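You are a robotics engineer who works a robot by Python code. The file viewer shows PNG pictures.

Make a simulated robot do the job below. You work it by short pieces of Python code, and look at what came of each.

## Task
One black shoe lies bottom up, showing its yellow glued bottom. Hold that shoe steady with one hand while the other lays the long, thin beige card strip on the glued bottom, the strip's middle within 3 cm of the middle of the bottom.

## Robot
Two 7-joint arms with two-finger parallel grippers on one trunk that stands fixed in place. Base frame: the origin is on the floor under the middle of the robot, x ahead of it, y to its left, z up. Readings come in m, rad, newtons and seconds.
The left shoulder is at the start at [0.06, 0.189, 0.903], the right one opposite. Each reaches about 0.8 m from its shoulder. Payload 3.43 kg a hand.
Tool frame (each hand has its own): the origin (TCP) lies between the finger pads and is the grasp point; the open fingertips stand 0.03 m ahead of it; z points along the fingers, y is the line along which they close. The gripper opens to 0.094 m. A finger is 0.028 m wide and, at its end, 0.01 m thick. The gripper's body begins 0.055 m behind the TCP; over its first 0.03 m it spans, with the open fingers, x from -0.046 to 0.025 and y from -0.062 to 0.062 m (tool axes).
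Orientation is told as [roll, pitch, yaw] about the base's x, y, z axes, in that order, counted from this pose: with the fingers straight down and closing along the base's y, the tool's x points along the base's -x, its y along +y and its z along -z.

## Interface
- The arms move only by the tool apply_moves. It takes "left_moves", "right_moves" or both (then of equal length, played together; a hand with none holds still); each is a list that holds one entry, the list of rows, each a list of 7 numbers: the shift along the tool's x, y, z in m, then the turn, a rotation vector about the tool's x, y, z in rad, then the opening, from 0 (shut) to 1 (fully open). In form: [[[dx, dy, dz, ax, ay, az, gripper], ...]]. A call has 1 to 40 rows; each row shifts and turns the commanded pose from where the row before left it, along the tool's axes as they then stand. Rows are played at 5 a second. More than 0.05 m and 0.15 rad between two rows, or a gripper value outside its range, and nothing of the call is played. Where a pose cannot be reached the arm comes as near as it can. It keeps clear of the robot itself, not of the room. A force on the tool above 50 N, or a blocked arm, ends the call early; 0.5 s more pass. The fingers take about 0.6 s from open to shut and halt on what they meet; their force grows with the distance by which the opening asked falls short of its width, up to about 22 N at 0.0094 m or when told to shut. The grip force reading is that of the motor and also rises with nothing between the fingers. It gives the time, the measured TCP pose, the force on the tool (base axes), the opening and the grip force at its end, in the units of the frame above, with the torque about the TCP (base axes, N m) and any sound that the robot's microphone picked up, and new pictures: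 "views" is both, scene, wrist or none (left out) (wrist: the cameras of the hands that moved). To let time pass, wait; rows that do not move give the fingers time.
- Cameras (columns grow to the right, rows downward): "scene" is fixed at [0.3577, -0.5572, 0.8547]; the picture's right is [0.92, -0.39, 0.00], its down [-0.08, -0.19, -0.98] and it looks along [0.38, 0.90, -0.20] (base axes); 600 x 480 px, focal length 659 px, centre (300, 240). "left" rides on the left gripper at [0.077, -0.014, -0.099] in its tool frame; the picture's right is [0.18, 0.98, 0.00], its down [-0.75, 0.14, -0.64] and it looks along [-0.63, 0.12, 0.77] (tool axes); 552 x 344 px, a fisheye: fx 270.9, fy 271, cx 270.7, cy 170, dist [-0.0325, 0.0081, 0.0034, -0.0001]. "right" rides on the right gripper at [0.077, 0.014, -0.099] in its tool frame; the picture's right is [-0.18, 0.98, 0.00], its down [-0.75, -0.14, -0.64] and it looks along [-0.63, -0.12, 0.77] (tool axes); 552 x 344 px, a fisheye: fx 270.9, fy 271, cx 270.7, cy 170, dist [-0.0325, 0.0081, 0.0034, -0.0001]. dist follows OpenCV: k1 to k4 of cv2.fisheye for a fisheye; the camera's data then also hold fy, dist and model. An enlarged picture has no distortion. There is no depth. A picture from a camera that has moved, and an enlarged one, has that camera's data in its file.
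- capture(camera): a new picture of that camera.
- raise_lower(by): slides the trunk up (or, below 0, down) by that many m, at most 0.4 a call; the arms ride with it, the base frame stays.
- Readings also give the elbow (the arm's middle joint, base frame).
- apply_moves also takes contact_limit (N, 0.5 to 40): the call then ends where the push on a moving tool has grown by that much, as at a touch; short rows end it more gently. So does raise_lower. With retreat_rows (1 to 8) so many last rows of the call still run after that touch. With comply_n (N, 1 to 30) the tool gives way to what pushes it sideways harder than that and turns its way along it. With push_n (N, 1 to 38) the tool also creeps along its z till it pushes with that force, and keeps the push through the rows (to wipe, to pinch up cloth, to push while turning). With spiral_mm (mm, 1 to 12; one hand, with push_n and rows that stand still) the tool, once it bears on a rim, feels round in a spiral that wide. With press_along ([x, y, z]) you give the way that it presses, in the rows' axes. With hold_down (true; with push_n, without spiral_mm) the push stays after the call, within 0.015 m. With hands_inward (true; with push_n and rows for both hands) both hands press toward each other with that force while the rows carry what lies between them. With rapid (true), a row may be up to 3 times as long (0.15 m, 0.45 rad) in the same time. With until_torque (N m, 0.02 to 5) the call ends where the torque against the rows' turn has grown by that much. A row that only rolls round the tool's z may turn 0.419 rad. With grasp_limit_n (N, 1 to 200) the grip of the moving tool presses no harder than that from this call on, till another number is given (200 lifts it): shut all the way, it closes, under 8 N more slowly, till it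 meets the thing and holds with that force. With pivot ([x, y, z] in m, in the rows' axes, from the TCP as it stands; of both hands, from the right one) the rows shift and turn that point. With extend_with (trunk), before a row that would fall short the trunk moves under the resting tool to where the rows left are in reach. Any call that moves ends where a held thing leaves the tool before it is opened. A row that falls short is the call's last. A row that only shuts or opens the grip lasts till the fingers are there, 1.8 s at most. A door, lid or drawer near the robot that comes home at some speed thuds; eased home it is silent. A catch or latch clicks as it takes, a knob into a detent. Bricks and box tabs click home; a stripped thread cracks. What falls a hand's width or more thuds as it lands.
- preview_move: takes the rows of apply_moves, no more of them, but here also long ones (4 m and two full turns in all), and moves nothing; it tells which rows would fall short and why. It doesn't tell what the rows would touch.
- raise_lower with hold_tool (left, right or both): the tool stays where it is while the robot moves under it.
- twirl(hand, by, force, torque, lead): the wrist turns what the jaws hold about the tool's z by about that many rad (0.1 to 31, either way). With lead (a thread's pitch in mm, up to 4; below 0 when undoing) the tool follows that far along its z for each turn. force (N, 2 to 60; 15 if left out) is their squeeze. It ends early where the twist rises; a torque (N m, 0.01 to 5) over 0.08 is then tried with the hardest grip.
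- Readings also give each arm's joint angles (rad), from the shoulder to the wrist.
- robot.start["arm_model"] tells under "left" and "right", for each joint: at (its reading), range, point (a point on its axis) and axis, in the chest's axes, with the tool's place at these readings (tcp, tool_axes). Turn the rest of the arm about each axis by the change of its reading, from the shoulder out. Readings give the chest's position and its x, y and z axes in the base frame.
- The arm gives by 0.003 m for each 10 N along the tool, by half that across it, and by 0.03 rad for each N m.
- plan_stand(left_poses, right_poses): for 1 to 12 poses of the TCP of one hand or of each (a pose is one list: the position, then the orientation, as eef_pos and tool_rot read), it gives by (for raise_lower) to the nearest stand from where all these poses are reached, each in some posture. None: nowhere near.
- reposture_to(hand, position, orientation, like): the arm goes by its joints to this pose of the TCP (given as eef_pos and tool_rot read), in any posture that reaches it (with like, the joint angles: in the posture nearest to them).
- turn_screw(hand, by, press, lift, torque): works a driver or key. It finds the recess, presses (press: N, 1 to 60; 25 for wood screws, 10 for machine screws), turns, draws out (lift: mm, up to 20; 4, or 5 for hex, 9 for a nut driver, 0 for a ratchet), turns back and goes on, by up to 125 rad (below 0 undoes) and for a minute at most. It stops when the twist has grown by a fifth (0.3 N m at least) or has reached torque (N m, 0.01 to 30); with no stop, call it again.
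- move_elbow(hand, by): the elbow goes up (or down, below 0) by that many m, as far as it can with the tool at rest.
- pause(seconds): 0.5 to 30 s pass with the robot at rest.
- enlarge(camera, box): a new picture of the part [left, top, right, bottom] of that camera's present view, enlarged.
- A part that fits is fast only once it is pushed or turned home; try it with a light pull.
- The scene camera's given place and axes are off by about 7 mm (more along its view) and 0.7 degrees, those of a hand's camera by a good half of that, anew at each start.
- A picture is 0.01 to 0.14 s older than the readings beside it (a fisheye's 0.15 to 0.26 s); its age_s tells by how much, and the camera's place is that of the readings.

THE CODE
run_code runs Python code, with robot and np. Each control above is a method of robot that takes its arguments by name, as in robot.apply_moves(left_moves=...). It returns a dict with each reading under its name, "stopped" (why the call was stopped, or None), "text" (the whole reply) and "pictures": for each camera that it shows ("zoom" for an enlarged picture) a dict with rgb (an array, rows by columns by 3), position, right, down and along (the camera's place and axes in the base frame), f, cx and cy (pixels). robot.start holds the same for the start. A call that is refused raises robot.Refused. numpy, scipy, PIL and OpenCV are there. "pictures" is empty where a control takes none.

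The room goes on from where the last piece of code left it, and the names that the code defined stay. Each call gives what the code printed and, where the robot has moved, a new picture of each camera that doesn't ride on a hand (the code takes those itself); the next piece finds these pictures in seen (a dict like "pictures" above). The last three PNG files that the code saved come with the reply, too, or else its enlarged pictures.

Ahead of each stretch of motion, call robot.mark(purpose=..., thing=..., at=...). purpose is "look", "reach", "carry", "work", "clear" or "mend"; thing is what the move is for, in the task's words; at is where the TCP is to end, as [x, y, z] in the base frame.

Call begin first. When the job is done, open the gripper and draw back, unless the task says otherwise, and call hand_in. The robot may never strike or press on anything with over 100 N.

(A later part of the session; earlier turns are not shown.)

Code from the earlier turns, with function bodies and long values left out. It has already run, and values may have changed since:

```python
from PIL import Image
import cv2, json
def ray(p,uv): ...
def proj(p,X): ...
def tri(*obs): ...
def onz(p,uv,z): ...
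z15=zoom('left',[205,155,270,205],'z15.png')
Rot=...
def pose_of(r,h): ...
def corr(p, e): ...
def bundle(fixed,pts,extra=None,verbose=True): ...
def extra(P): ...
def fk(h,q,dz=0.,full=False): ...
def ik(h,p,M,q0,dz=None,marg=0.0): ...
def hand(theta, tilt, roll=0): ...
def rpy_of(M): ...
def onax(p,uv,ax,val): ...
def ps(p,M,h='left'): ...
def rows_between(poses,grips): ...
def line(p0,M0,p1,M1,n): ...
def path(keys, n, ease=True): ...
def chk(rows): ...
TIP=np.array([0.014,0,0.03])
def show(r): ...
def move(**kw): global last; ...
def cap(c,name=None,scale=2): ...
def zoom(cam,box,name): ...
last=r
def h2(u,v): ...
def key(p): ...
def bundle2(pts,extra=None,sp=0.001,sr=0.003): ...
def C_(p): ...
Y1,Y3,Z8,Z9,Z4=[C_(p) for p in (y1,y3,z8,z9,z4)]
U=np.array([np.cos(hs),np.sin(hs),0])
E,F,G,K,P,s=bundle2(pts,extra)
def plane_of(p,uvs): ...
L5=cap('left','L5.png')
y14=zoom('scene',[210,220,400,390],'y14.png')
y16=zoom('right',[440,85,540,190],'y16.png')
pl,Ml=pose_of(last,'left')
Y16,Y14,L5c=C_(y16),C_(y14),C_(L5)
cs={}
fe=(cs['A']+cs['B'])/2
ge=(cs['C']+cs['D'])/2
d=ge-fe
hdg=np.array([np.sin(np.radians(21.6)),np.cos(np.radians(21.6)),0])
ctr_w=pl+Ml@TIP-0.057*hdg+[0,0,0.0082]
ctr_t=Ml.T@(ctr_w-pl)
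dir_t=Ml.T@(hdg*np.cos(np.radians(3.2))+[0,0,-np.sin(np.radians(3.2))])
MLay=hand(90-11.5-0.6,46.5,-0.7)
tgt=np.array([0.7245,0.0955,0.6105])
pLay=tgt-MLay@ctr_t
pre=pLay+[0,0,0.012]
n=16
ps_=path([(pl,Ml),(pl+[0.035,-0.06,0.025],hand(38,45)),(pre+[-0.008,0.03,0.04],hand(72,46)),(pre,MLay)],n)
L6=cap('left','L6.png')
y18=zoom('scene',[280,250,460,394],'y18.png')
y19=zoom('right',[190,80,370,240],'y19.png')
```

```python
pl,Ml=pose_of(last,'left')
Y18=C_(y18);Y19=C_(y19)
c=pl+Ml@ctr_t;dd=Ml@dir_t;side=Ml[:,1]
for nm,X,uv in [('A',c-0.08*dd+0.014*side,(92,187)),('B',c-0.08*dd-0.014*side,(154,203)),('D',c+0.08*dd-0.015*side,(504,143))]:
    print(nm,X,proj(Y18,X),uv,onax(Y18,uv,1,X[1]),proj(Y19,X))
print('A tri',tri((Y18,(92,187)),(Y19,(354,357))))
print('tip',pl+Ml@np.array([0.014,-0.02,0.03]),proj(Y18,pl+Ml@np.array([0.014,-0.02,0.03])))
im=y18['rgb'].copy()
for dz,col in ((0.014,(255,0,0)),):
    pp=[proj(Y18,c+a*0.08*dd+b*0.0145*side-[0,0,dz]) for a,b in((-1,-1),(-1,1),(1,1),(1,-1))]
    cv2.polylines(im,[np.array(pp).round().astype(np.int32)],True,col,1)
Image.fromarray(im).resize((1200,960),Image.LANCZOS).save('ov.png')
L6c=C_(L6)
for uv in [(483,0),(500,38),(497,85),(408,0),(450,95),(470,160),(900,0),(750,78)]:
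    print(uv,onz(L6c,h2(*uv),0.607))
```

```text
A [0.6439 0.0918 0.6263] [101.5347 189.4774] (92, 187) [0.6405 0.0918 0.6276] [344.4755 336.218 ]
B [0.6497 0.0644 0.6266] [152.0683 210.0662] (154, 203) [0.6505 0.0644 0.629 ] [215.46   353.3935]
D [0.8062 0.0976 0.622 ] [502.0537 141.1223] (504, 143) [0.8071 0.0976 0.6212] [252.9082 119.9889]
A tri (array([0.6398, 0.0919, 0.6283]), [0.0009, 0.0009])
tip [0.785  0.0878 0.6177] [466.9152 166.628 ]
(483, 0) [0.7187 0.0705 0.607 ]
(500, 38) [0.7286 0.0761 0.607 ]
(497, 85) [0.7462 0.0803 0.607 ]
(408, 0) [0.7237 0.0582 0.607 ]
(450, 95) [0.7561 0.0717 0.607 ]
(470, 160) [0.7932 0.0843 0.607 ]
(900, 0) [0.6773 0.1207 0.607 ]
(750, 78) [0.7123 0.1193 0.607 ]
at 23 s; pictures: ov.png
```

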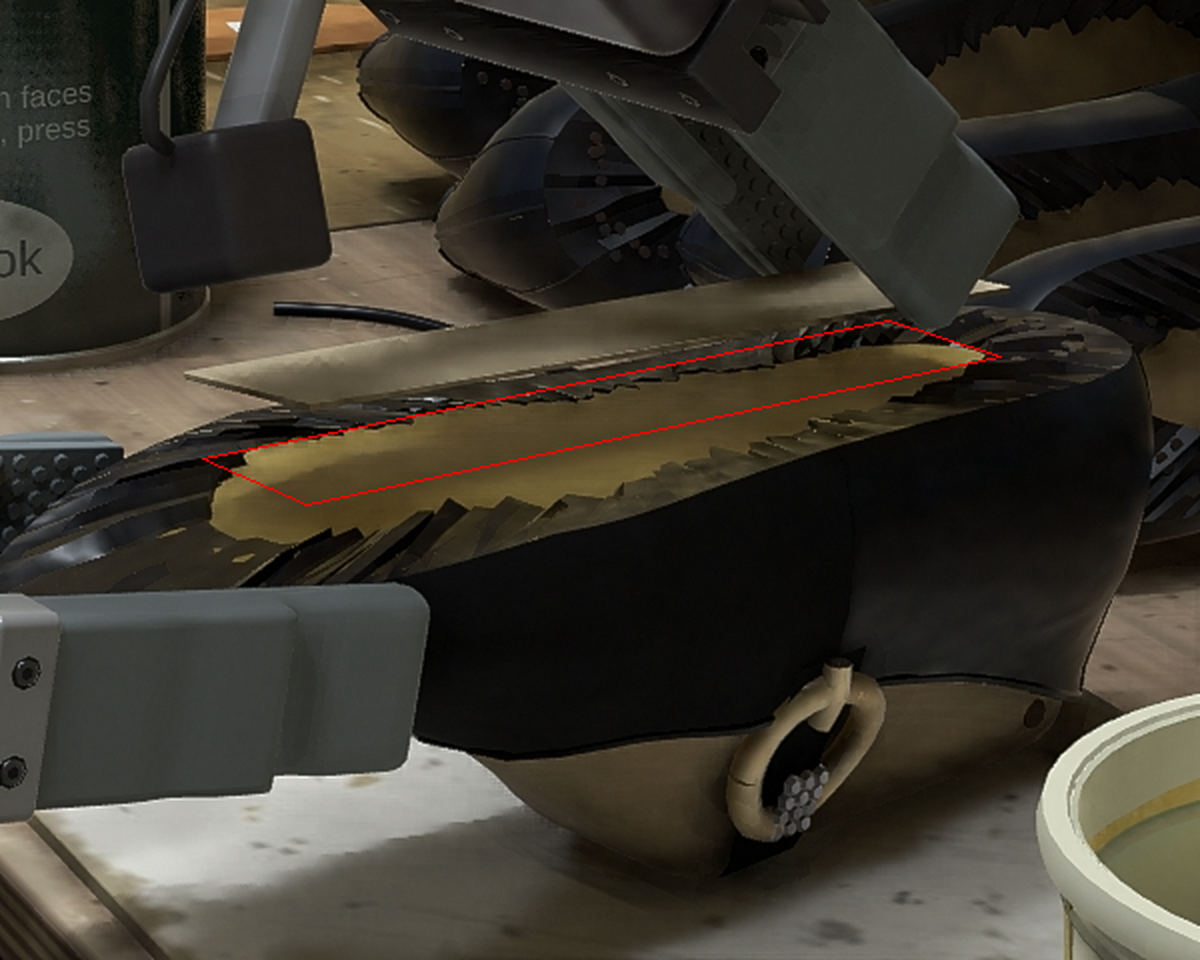

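```python
steps=[0.003,0.003,0.0025,0.002,0.0015,0.001,0.0008,0.0007,0.0007,0.0006,0.0006,0.0006]
lat=[-0.0005,-0.0005,-0.0003]+[0]*9
lr=[[float(v) for v in list(Ml.T@np.array([0,l,-d]))+[0,0,0,0.0]] for d,l in zip(steps,lat)]
robot.mark(purpose='carry',thing='beige card strip onto the glued bottom of the shoe',at=[float(v) for v in pl+[0,-0.0013,-0.015]])
r=move(left_moves=[lr],contact_limit=2.0)
L7=cap('left','L7.png')
y20=zoom('scene',[290,265,450,365],'y20.png')
```

```text
left_moves 12 (np.float64(0.003), np.float64(0.0))
t 25.0
stopped stopped in row 8 (left hand): the force on the tool changed by as much as was asked; the commanded pose now lies on the row's line, as far along as the tool got
left_eef_pos [0.7678, 0.1043, 0.6339]
left_tool_rot [-0.017, -0.811, 0.223]
left_wrist_force [0.0, 0.9, 1.3]
left_opening 0.0287
left_finger_force 10.7
left_joint angles [-0.202, 1.236, 0.014, 0.749, -0.688, 0.468, 0.932]
right_eef_pos [0.6164, 0.0726, 0.5996]
right_tool_rot [0.018, -1.396, 0.161]
right_wrist_force [-0.9, 0.1, 0.0]
right_opening 0.078
right_finger_force 10.9
right_joint angles [-0.564, 0.613, 1.447, 0.353, -2.56, 0.744, 2.763]
chest position [0.0012, 0.0007, 0.7896]
at 25 s; pictures: scene, L7.png, y20.png
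```

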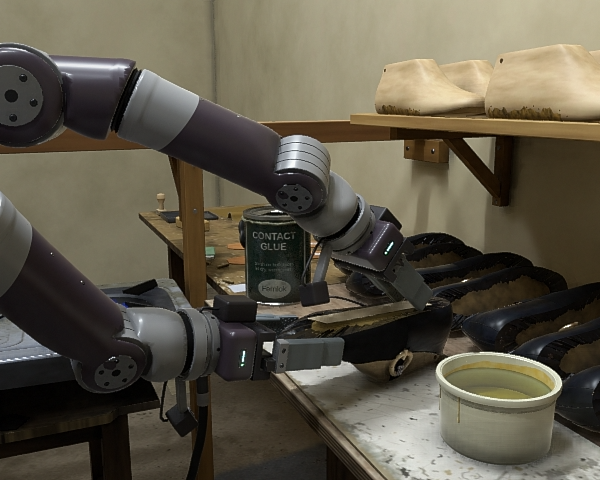

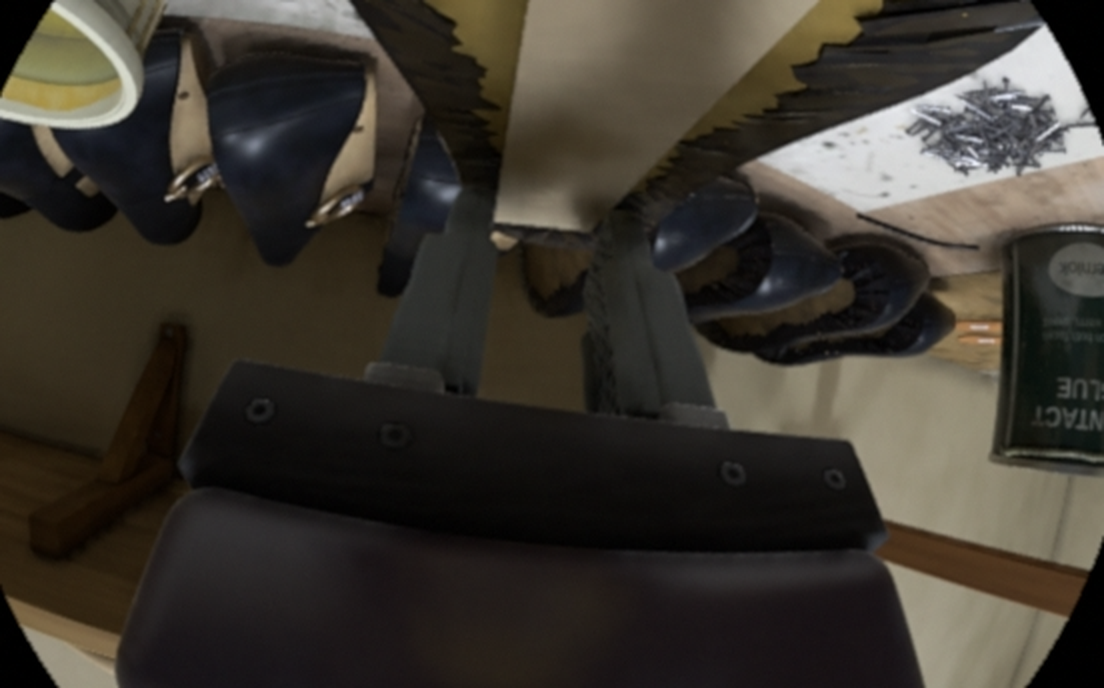

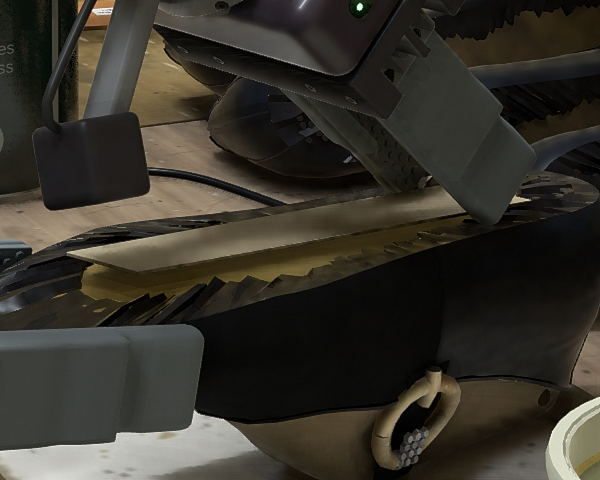

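```python
pl,Ml=pose_of(last,'left')
cn=pl+Ml@TIP
ax=Ml[:,1]
ps_=[]
for a in np.linspace(0,np.radians(2.0),4):
    M=Rot.from_rotvec(-ax*a).as_matrix()@Ml
    ps_.append((cn-M@TIP,M))
p,M=ps_[-1];print('free end before/after',pl+Ml@(ctr_t-0.08*dir_t),p+M@(ctr_t-0.08*dir_t))
assert (p+M@(ctr_t-0.08*dir_t))[2]<(pl+Ml@(ctr_t-0.08*dir_t))[2]
robot.mark(purpose='carry',thing='beige card strip onto the glued bottom of the shoe',at=[float(v) for v in p])
r=move(left_moves=[rows_between(ps_,[0]*3)])
L8=cap('left','L8.png')
y21=zoom('scene',[290,265,450,365],'y21.png')
```

```text
free end before/after [0.6457 0.0772 0.6121] [0.6455 0.0771 0.6073]
left_moves 3 (np.float64(0.0004), np.float64(0.012))
t 26.0
stopped None
left_eef_pos [0.768, 0.1036, 0.6343]
left_tool_rot [-0.015, -0.848, 0.226]
left_wrist_force [0.5, 0.3, 1.6]
left_opening 0.0287
left_finger_force 10.8
left_joint angles [-0.208, 1.19, 0.079, 0.77, -0.826, 0.421, 1.073]
right_eef_pos [0.6169, 0.0728, 0.5982]
right_tool_rot [0.018, -1.396, 0.161]
right_wrist_force [-0.4, -0.2, 0.4]
right_opening 0.078
right_finger_force 10.1
right_joint angles [-0.564, 0.614, 1.445, 0.353, -2.56, 0.744, 2.763]
chest position [0.0013, 0.0007, 0.7896]
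at 26 s; pictures: scene, L8.png, y21.png
```

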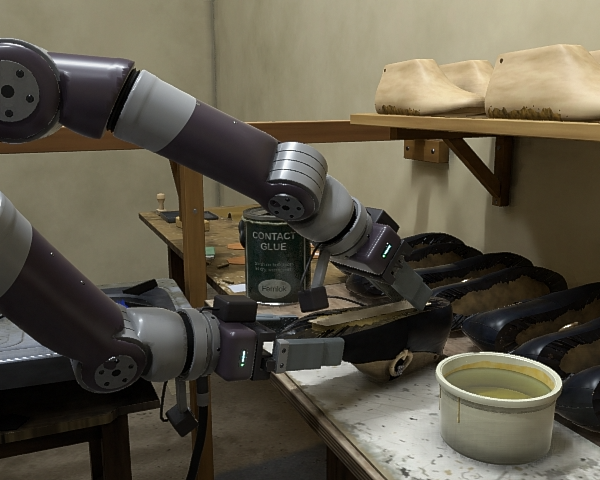

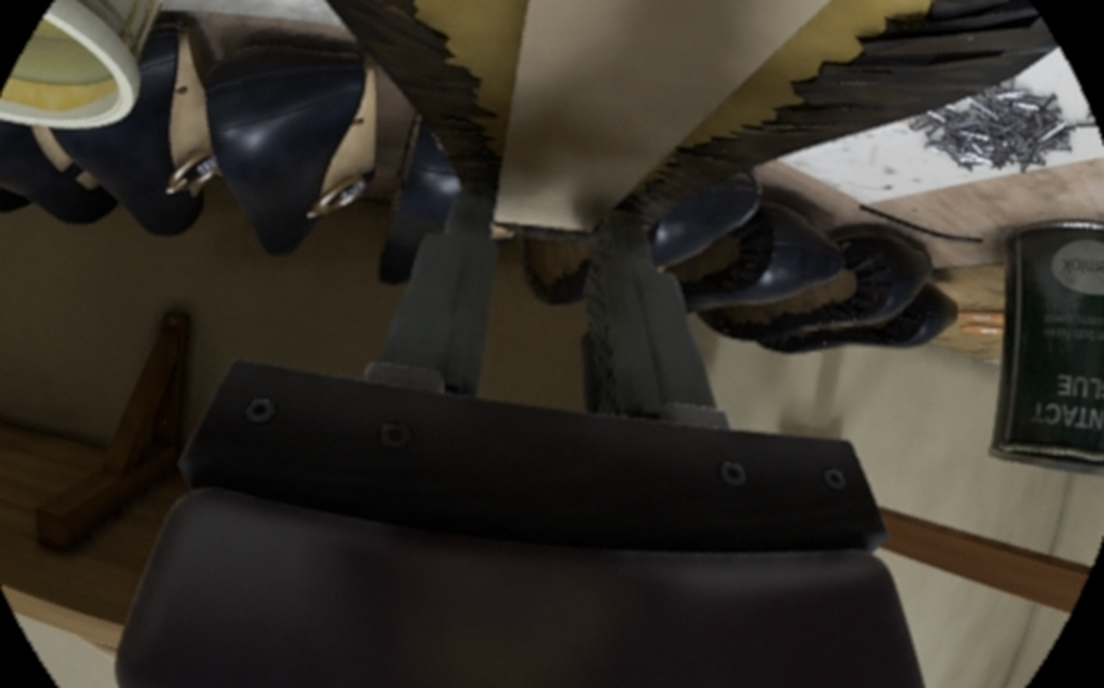

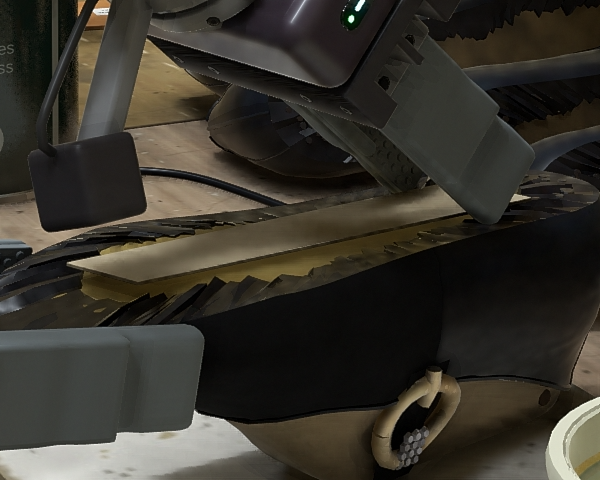

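```python
pl,Ml=pose_of(last,'left')
Mend=hand(88,28);pend=np.array([0.615,0.19,0.745])
n=14
ps_=path([(pl,Ml),(pl+[0,0,0.07],Ml),(pl+[-0.04,0.03,0.11],hand(82,40)),(pend,Mend)],n)
for p,M in ps_[::2]: print(p,'cam back',p+M@np.array([0.103,-0.014,-0.12]),'cam low',(p+M@np.array([0.09,-0.014,-0.097])))
lr=[[0,0,0,0,0,0,0.46],[0,0,0,0,0,0,0.46]]+rows_between(ps_,[0.46]*3+list(np.linspace(0.5,1,n-3)))
robot.mark(purpose='clear',thing='beige card strip',at=[float(v) for v in pend])
r=move(left_moves=[lr])
L9=cap('left','L9.png')
y22=zoom('scene',[290,265,450,365],'y22.png')
```

```text
[0.768  0.1036 0.6343] cam back [0.6165 0.0562 0.6366] cam low [0.6417 0.0617 0.6311]
[0.7676 0.1039 0.6457] cam back [0.6161 0.0566 0.6481] cam low [0.6413 0.0621 0.6426]
[0.763  0.1071 0.6723] cam back [0.6112 0.0611 0.6772] cam low [0.6364 0.0663 0.6713]
[0.7474 0.1173 0.7024] cam back [0.5949 0.0749 0.7147] cam low [0.6199 0.0795 0.7076]
[0.7165 0.1359 0.7265] cam back [0.5639 0.0999 0.7514] cam low [0.5885 0.1034 0.7423]
[0.6739 0.1596 0.74  ] cam back [0.5228 0.1313 0.78  ] cam low [0.5465 0.1335 0.7685]
[0.6331 0.1809 0.7445] cam back [0.4849 0.1591 0.797 ] cam low [0.5076 0.1603 0.7836]
[0.615 0.19  0.745] cam back [0.4683 0.1709 0.8026] cam low [0.4906 0.1716 0.7884]
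left_moves 16 (np.float64(0.0258), np.float64(0.055))
t 29.8
stopped None
left_eef_pos [0.6151, 0.1902, 0.7452]
left_tool_rot [0.004, -0.488, 0.026]
left_wrist_force [-0.6, 0.1, -0.5]
left_opening 0.0934
left_finger_force 0.0
left_joint angles [-0.005, 0.546, 0.084, 1.464, -0.037, 0.557, 0.059]
right_eef_pos [0.6172, 0.073, 0.598]
right_tool_rot [0.023, -1.396, 0.153]
right_wrist_force [0.2, 0.0, 0.8]
right_opening 0.0779
right_finger_force 10.7
right_joint angles [-0.564, 0.616, 1.443, 0.351, -2.559, 0.744, 2.765]
chest position [0.0011, 0.0009, 0.7896]
at 30 s; pictures: scene, L9.png, y22.png
```

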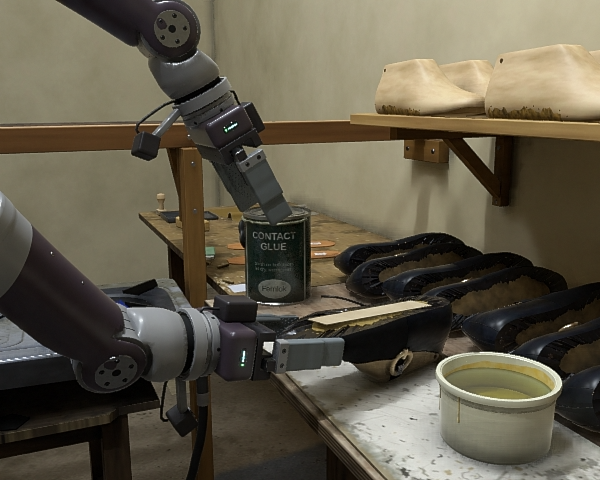

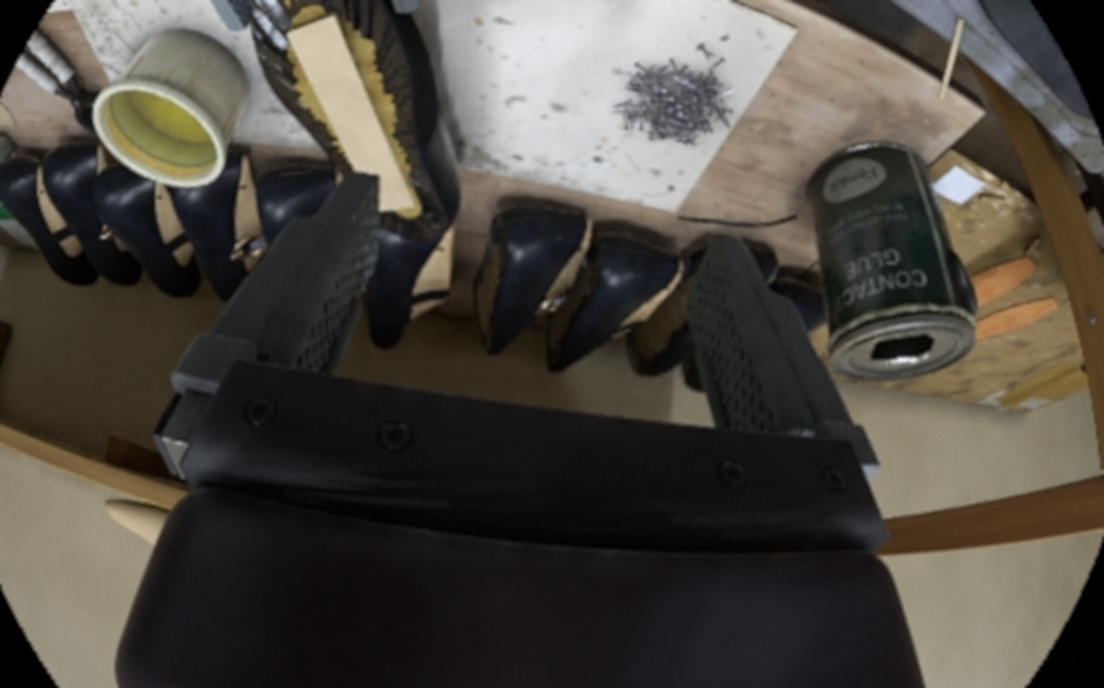

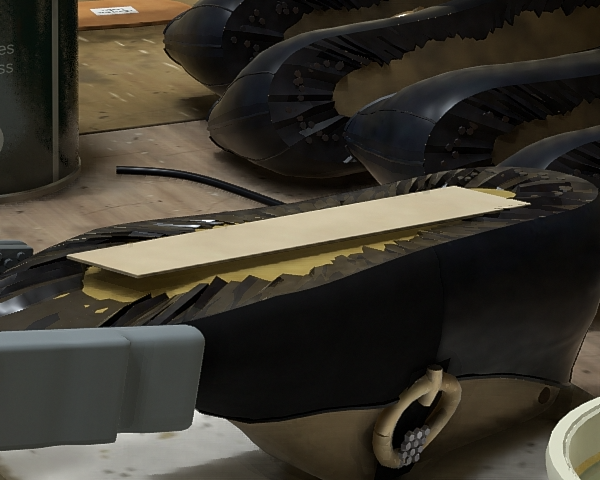

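```python
pr,Mr=pose_of(last,'right')
pe=pr-0.105*Mr[:,2]+[0,-0.01,0.03];Me=hand(81,66)
n=10
ps_=path([(pr,Mr),(pr-0.045*Mr[:,2],Mr),(pr-0.085*Mr[:,2],Mr),(pe,Me)],n)
rr=[[0,0,0,0,0,0,0.88],[0,0,0,0,0,0,1.0],[0,0,0,0,0,0,1.0]]+rows_between(ps_,[1.0]*n)
robot.mark(purpose='clear',thing='upturned black shoe',at=[float(v) for v in pe])
r=move(right_moves=[rr])
y23=zoom('scene',[265,265,465,405],'y23.png')
y24=zoom('left',[115,0,245,130],'y24.png')
y25=zoom('left',[290,0,400,90],'y25.png')
```

```text
right_moves 13 (np.float64(0.0176), np.float64(0.058))
t 33.6
stopped None
left_eef_pos [0.6152, 0.1901, 0.7451]
left_tool_rot [0.006, -0.487, 0.025]
left_wrist_force [0.4, 0.1, -1.0]
left_opening 0.0934
left_finger_force 0.1
left_joint angles [-0.005, 0.511, 0.164, 1.408, -0.038, 0.569, 0.061]
right_eef_pos [0.5144, 0.0436, 0.6455]
right_tool_rot [-0.008, -1.154, 0.165]
right_wrist_force [0.3, -0.3, 0.3]
right_opening 0.0941
right_finger_force 0.1
right_joint angles [-0.648, -0.045, 1.489, 1.098, -2.37, 0.66, 2.693]
chest position [0.0011, 0.0009, 0.7887]
at 34 s; pictures: scene, y23.png, y24.png, y25.png
```

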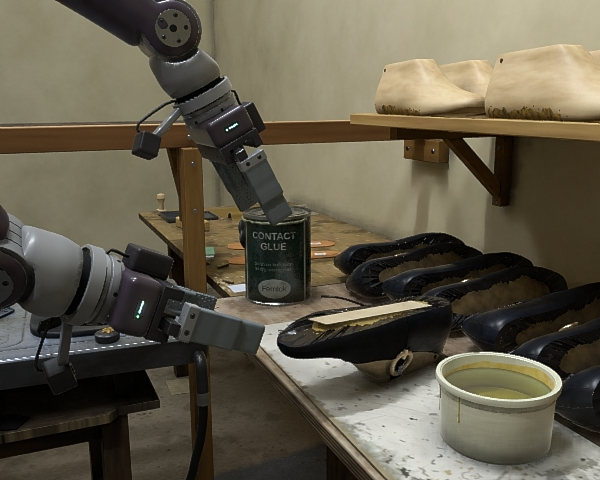

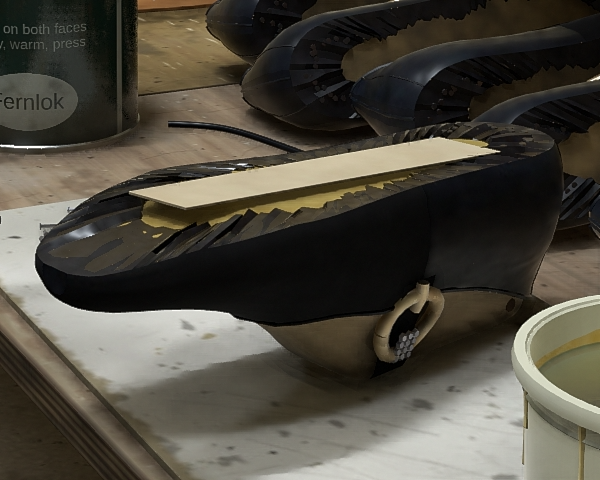

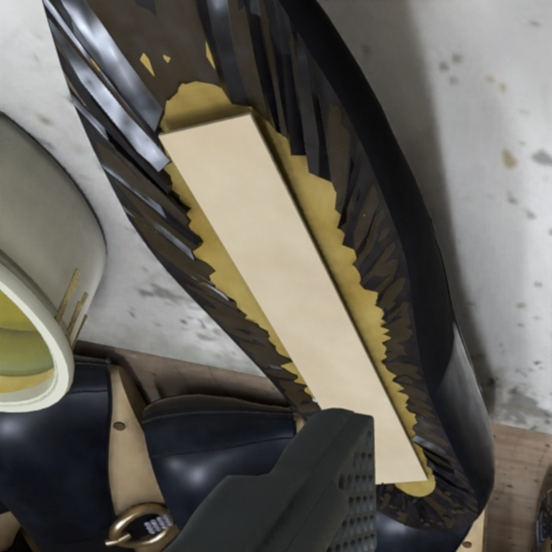

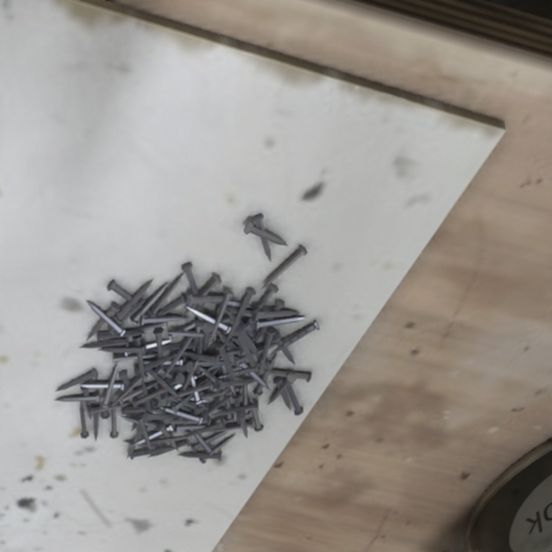

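```python
Y23,Y24,Y25=C_(y23),C_(y24),C_(y25)
A_,e1=tri((Y23,(129,192)),(Y24,(251,113)));B_,e2=tri((Y23,(186,208)),(Y24,(159,135)));C__,e3=tri((Y23,(437,137)),(Y24,(427,481)))
print(A_,B_,C__,e1,e2,e3)
mid=(B_+C__)/2
yf=tri((Y23,(141,213)),(Y24,(196,82)))[0];yb=tri((Y23,(489,143)),(Y24,(419,496)))[0]
print('strip middle',mid,'patch middle',(yf+yb)/2,'dist',np.linalg.norm((mid-(yf+yb)/2)[:2]),'to sole middle',np.linalg.norm(mid[:2]-[0.7235,0.097]))
print('fleck now',tri((Y23,(160,236)),(Y24,(147,63)))[0],'before',P['fl1'])
Z15=C_(z15)
for nm,p,a,b in [('old1',Z15,(228,250),(283,270)),('old2',Z15,(225,262),(283,276)),('old3',Z15,(278,252),(305,298)),('new1',Y25,(250,225),(286,244)),('new2',Y25,(255,217),(270,258)),('new3',Y25,(302,249),(263,284))]:
    a=onz(p,a,0.527);b=onz(p,b,0.527);print(nm,(a+b)/2,np.degrees(np.arctan2(*(b-a)[[1,0]])).round())
```

```text
[0.6402 0.0913 0.6123] [0.6518 0.066  0.6125] [0.7968 0.1267 0.6043] [0.0007, 0.0007] [0.0006, 0.0006] [0.0001, 0.0001]
strip middle [0.7243 0.0963 0.6084] patch middle [0.7287 0.0994 0.6042] dist 0.0053811653847709974 to sole middle 0.0010433443968984964
fleck now [0.6405 0.0645 0.6038] before [0.6375 0.0642 0.605 ]
old1 [0.6913 0.2786 0.527 ] 74.0
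old2 [0.6942 0.2785 0.527 ] 83.0
old3 [0.6944 0.2873 0.527 ] 30.0
new1 [0.6784 0.2827 0.527 ] 78.0
new2 [0.6797 0.2817 0.527 ] 44.0
new3 [0.6864 0.2914 0.527 ] -21.0
at 34 s; pictures: none, as the robot has not moved
```

Request:
hand_in()

```text
Handed in.
```

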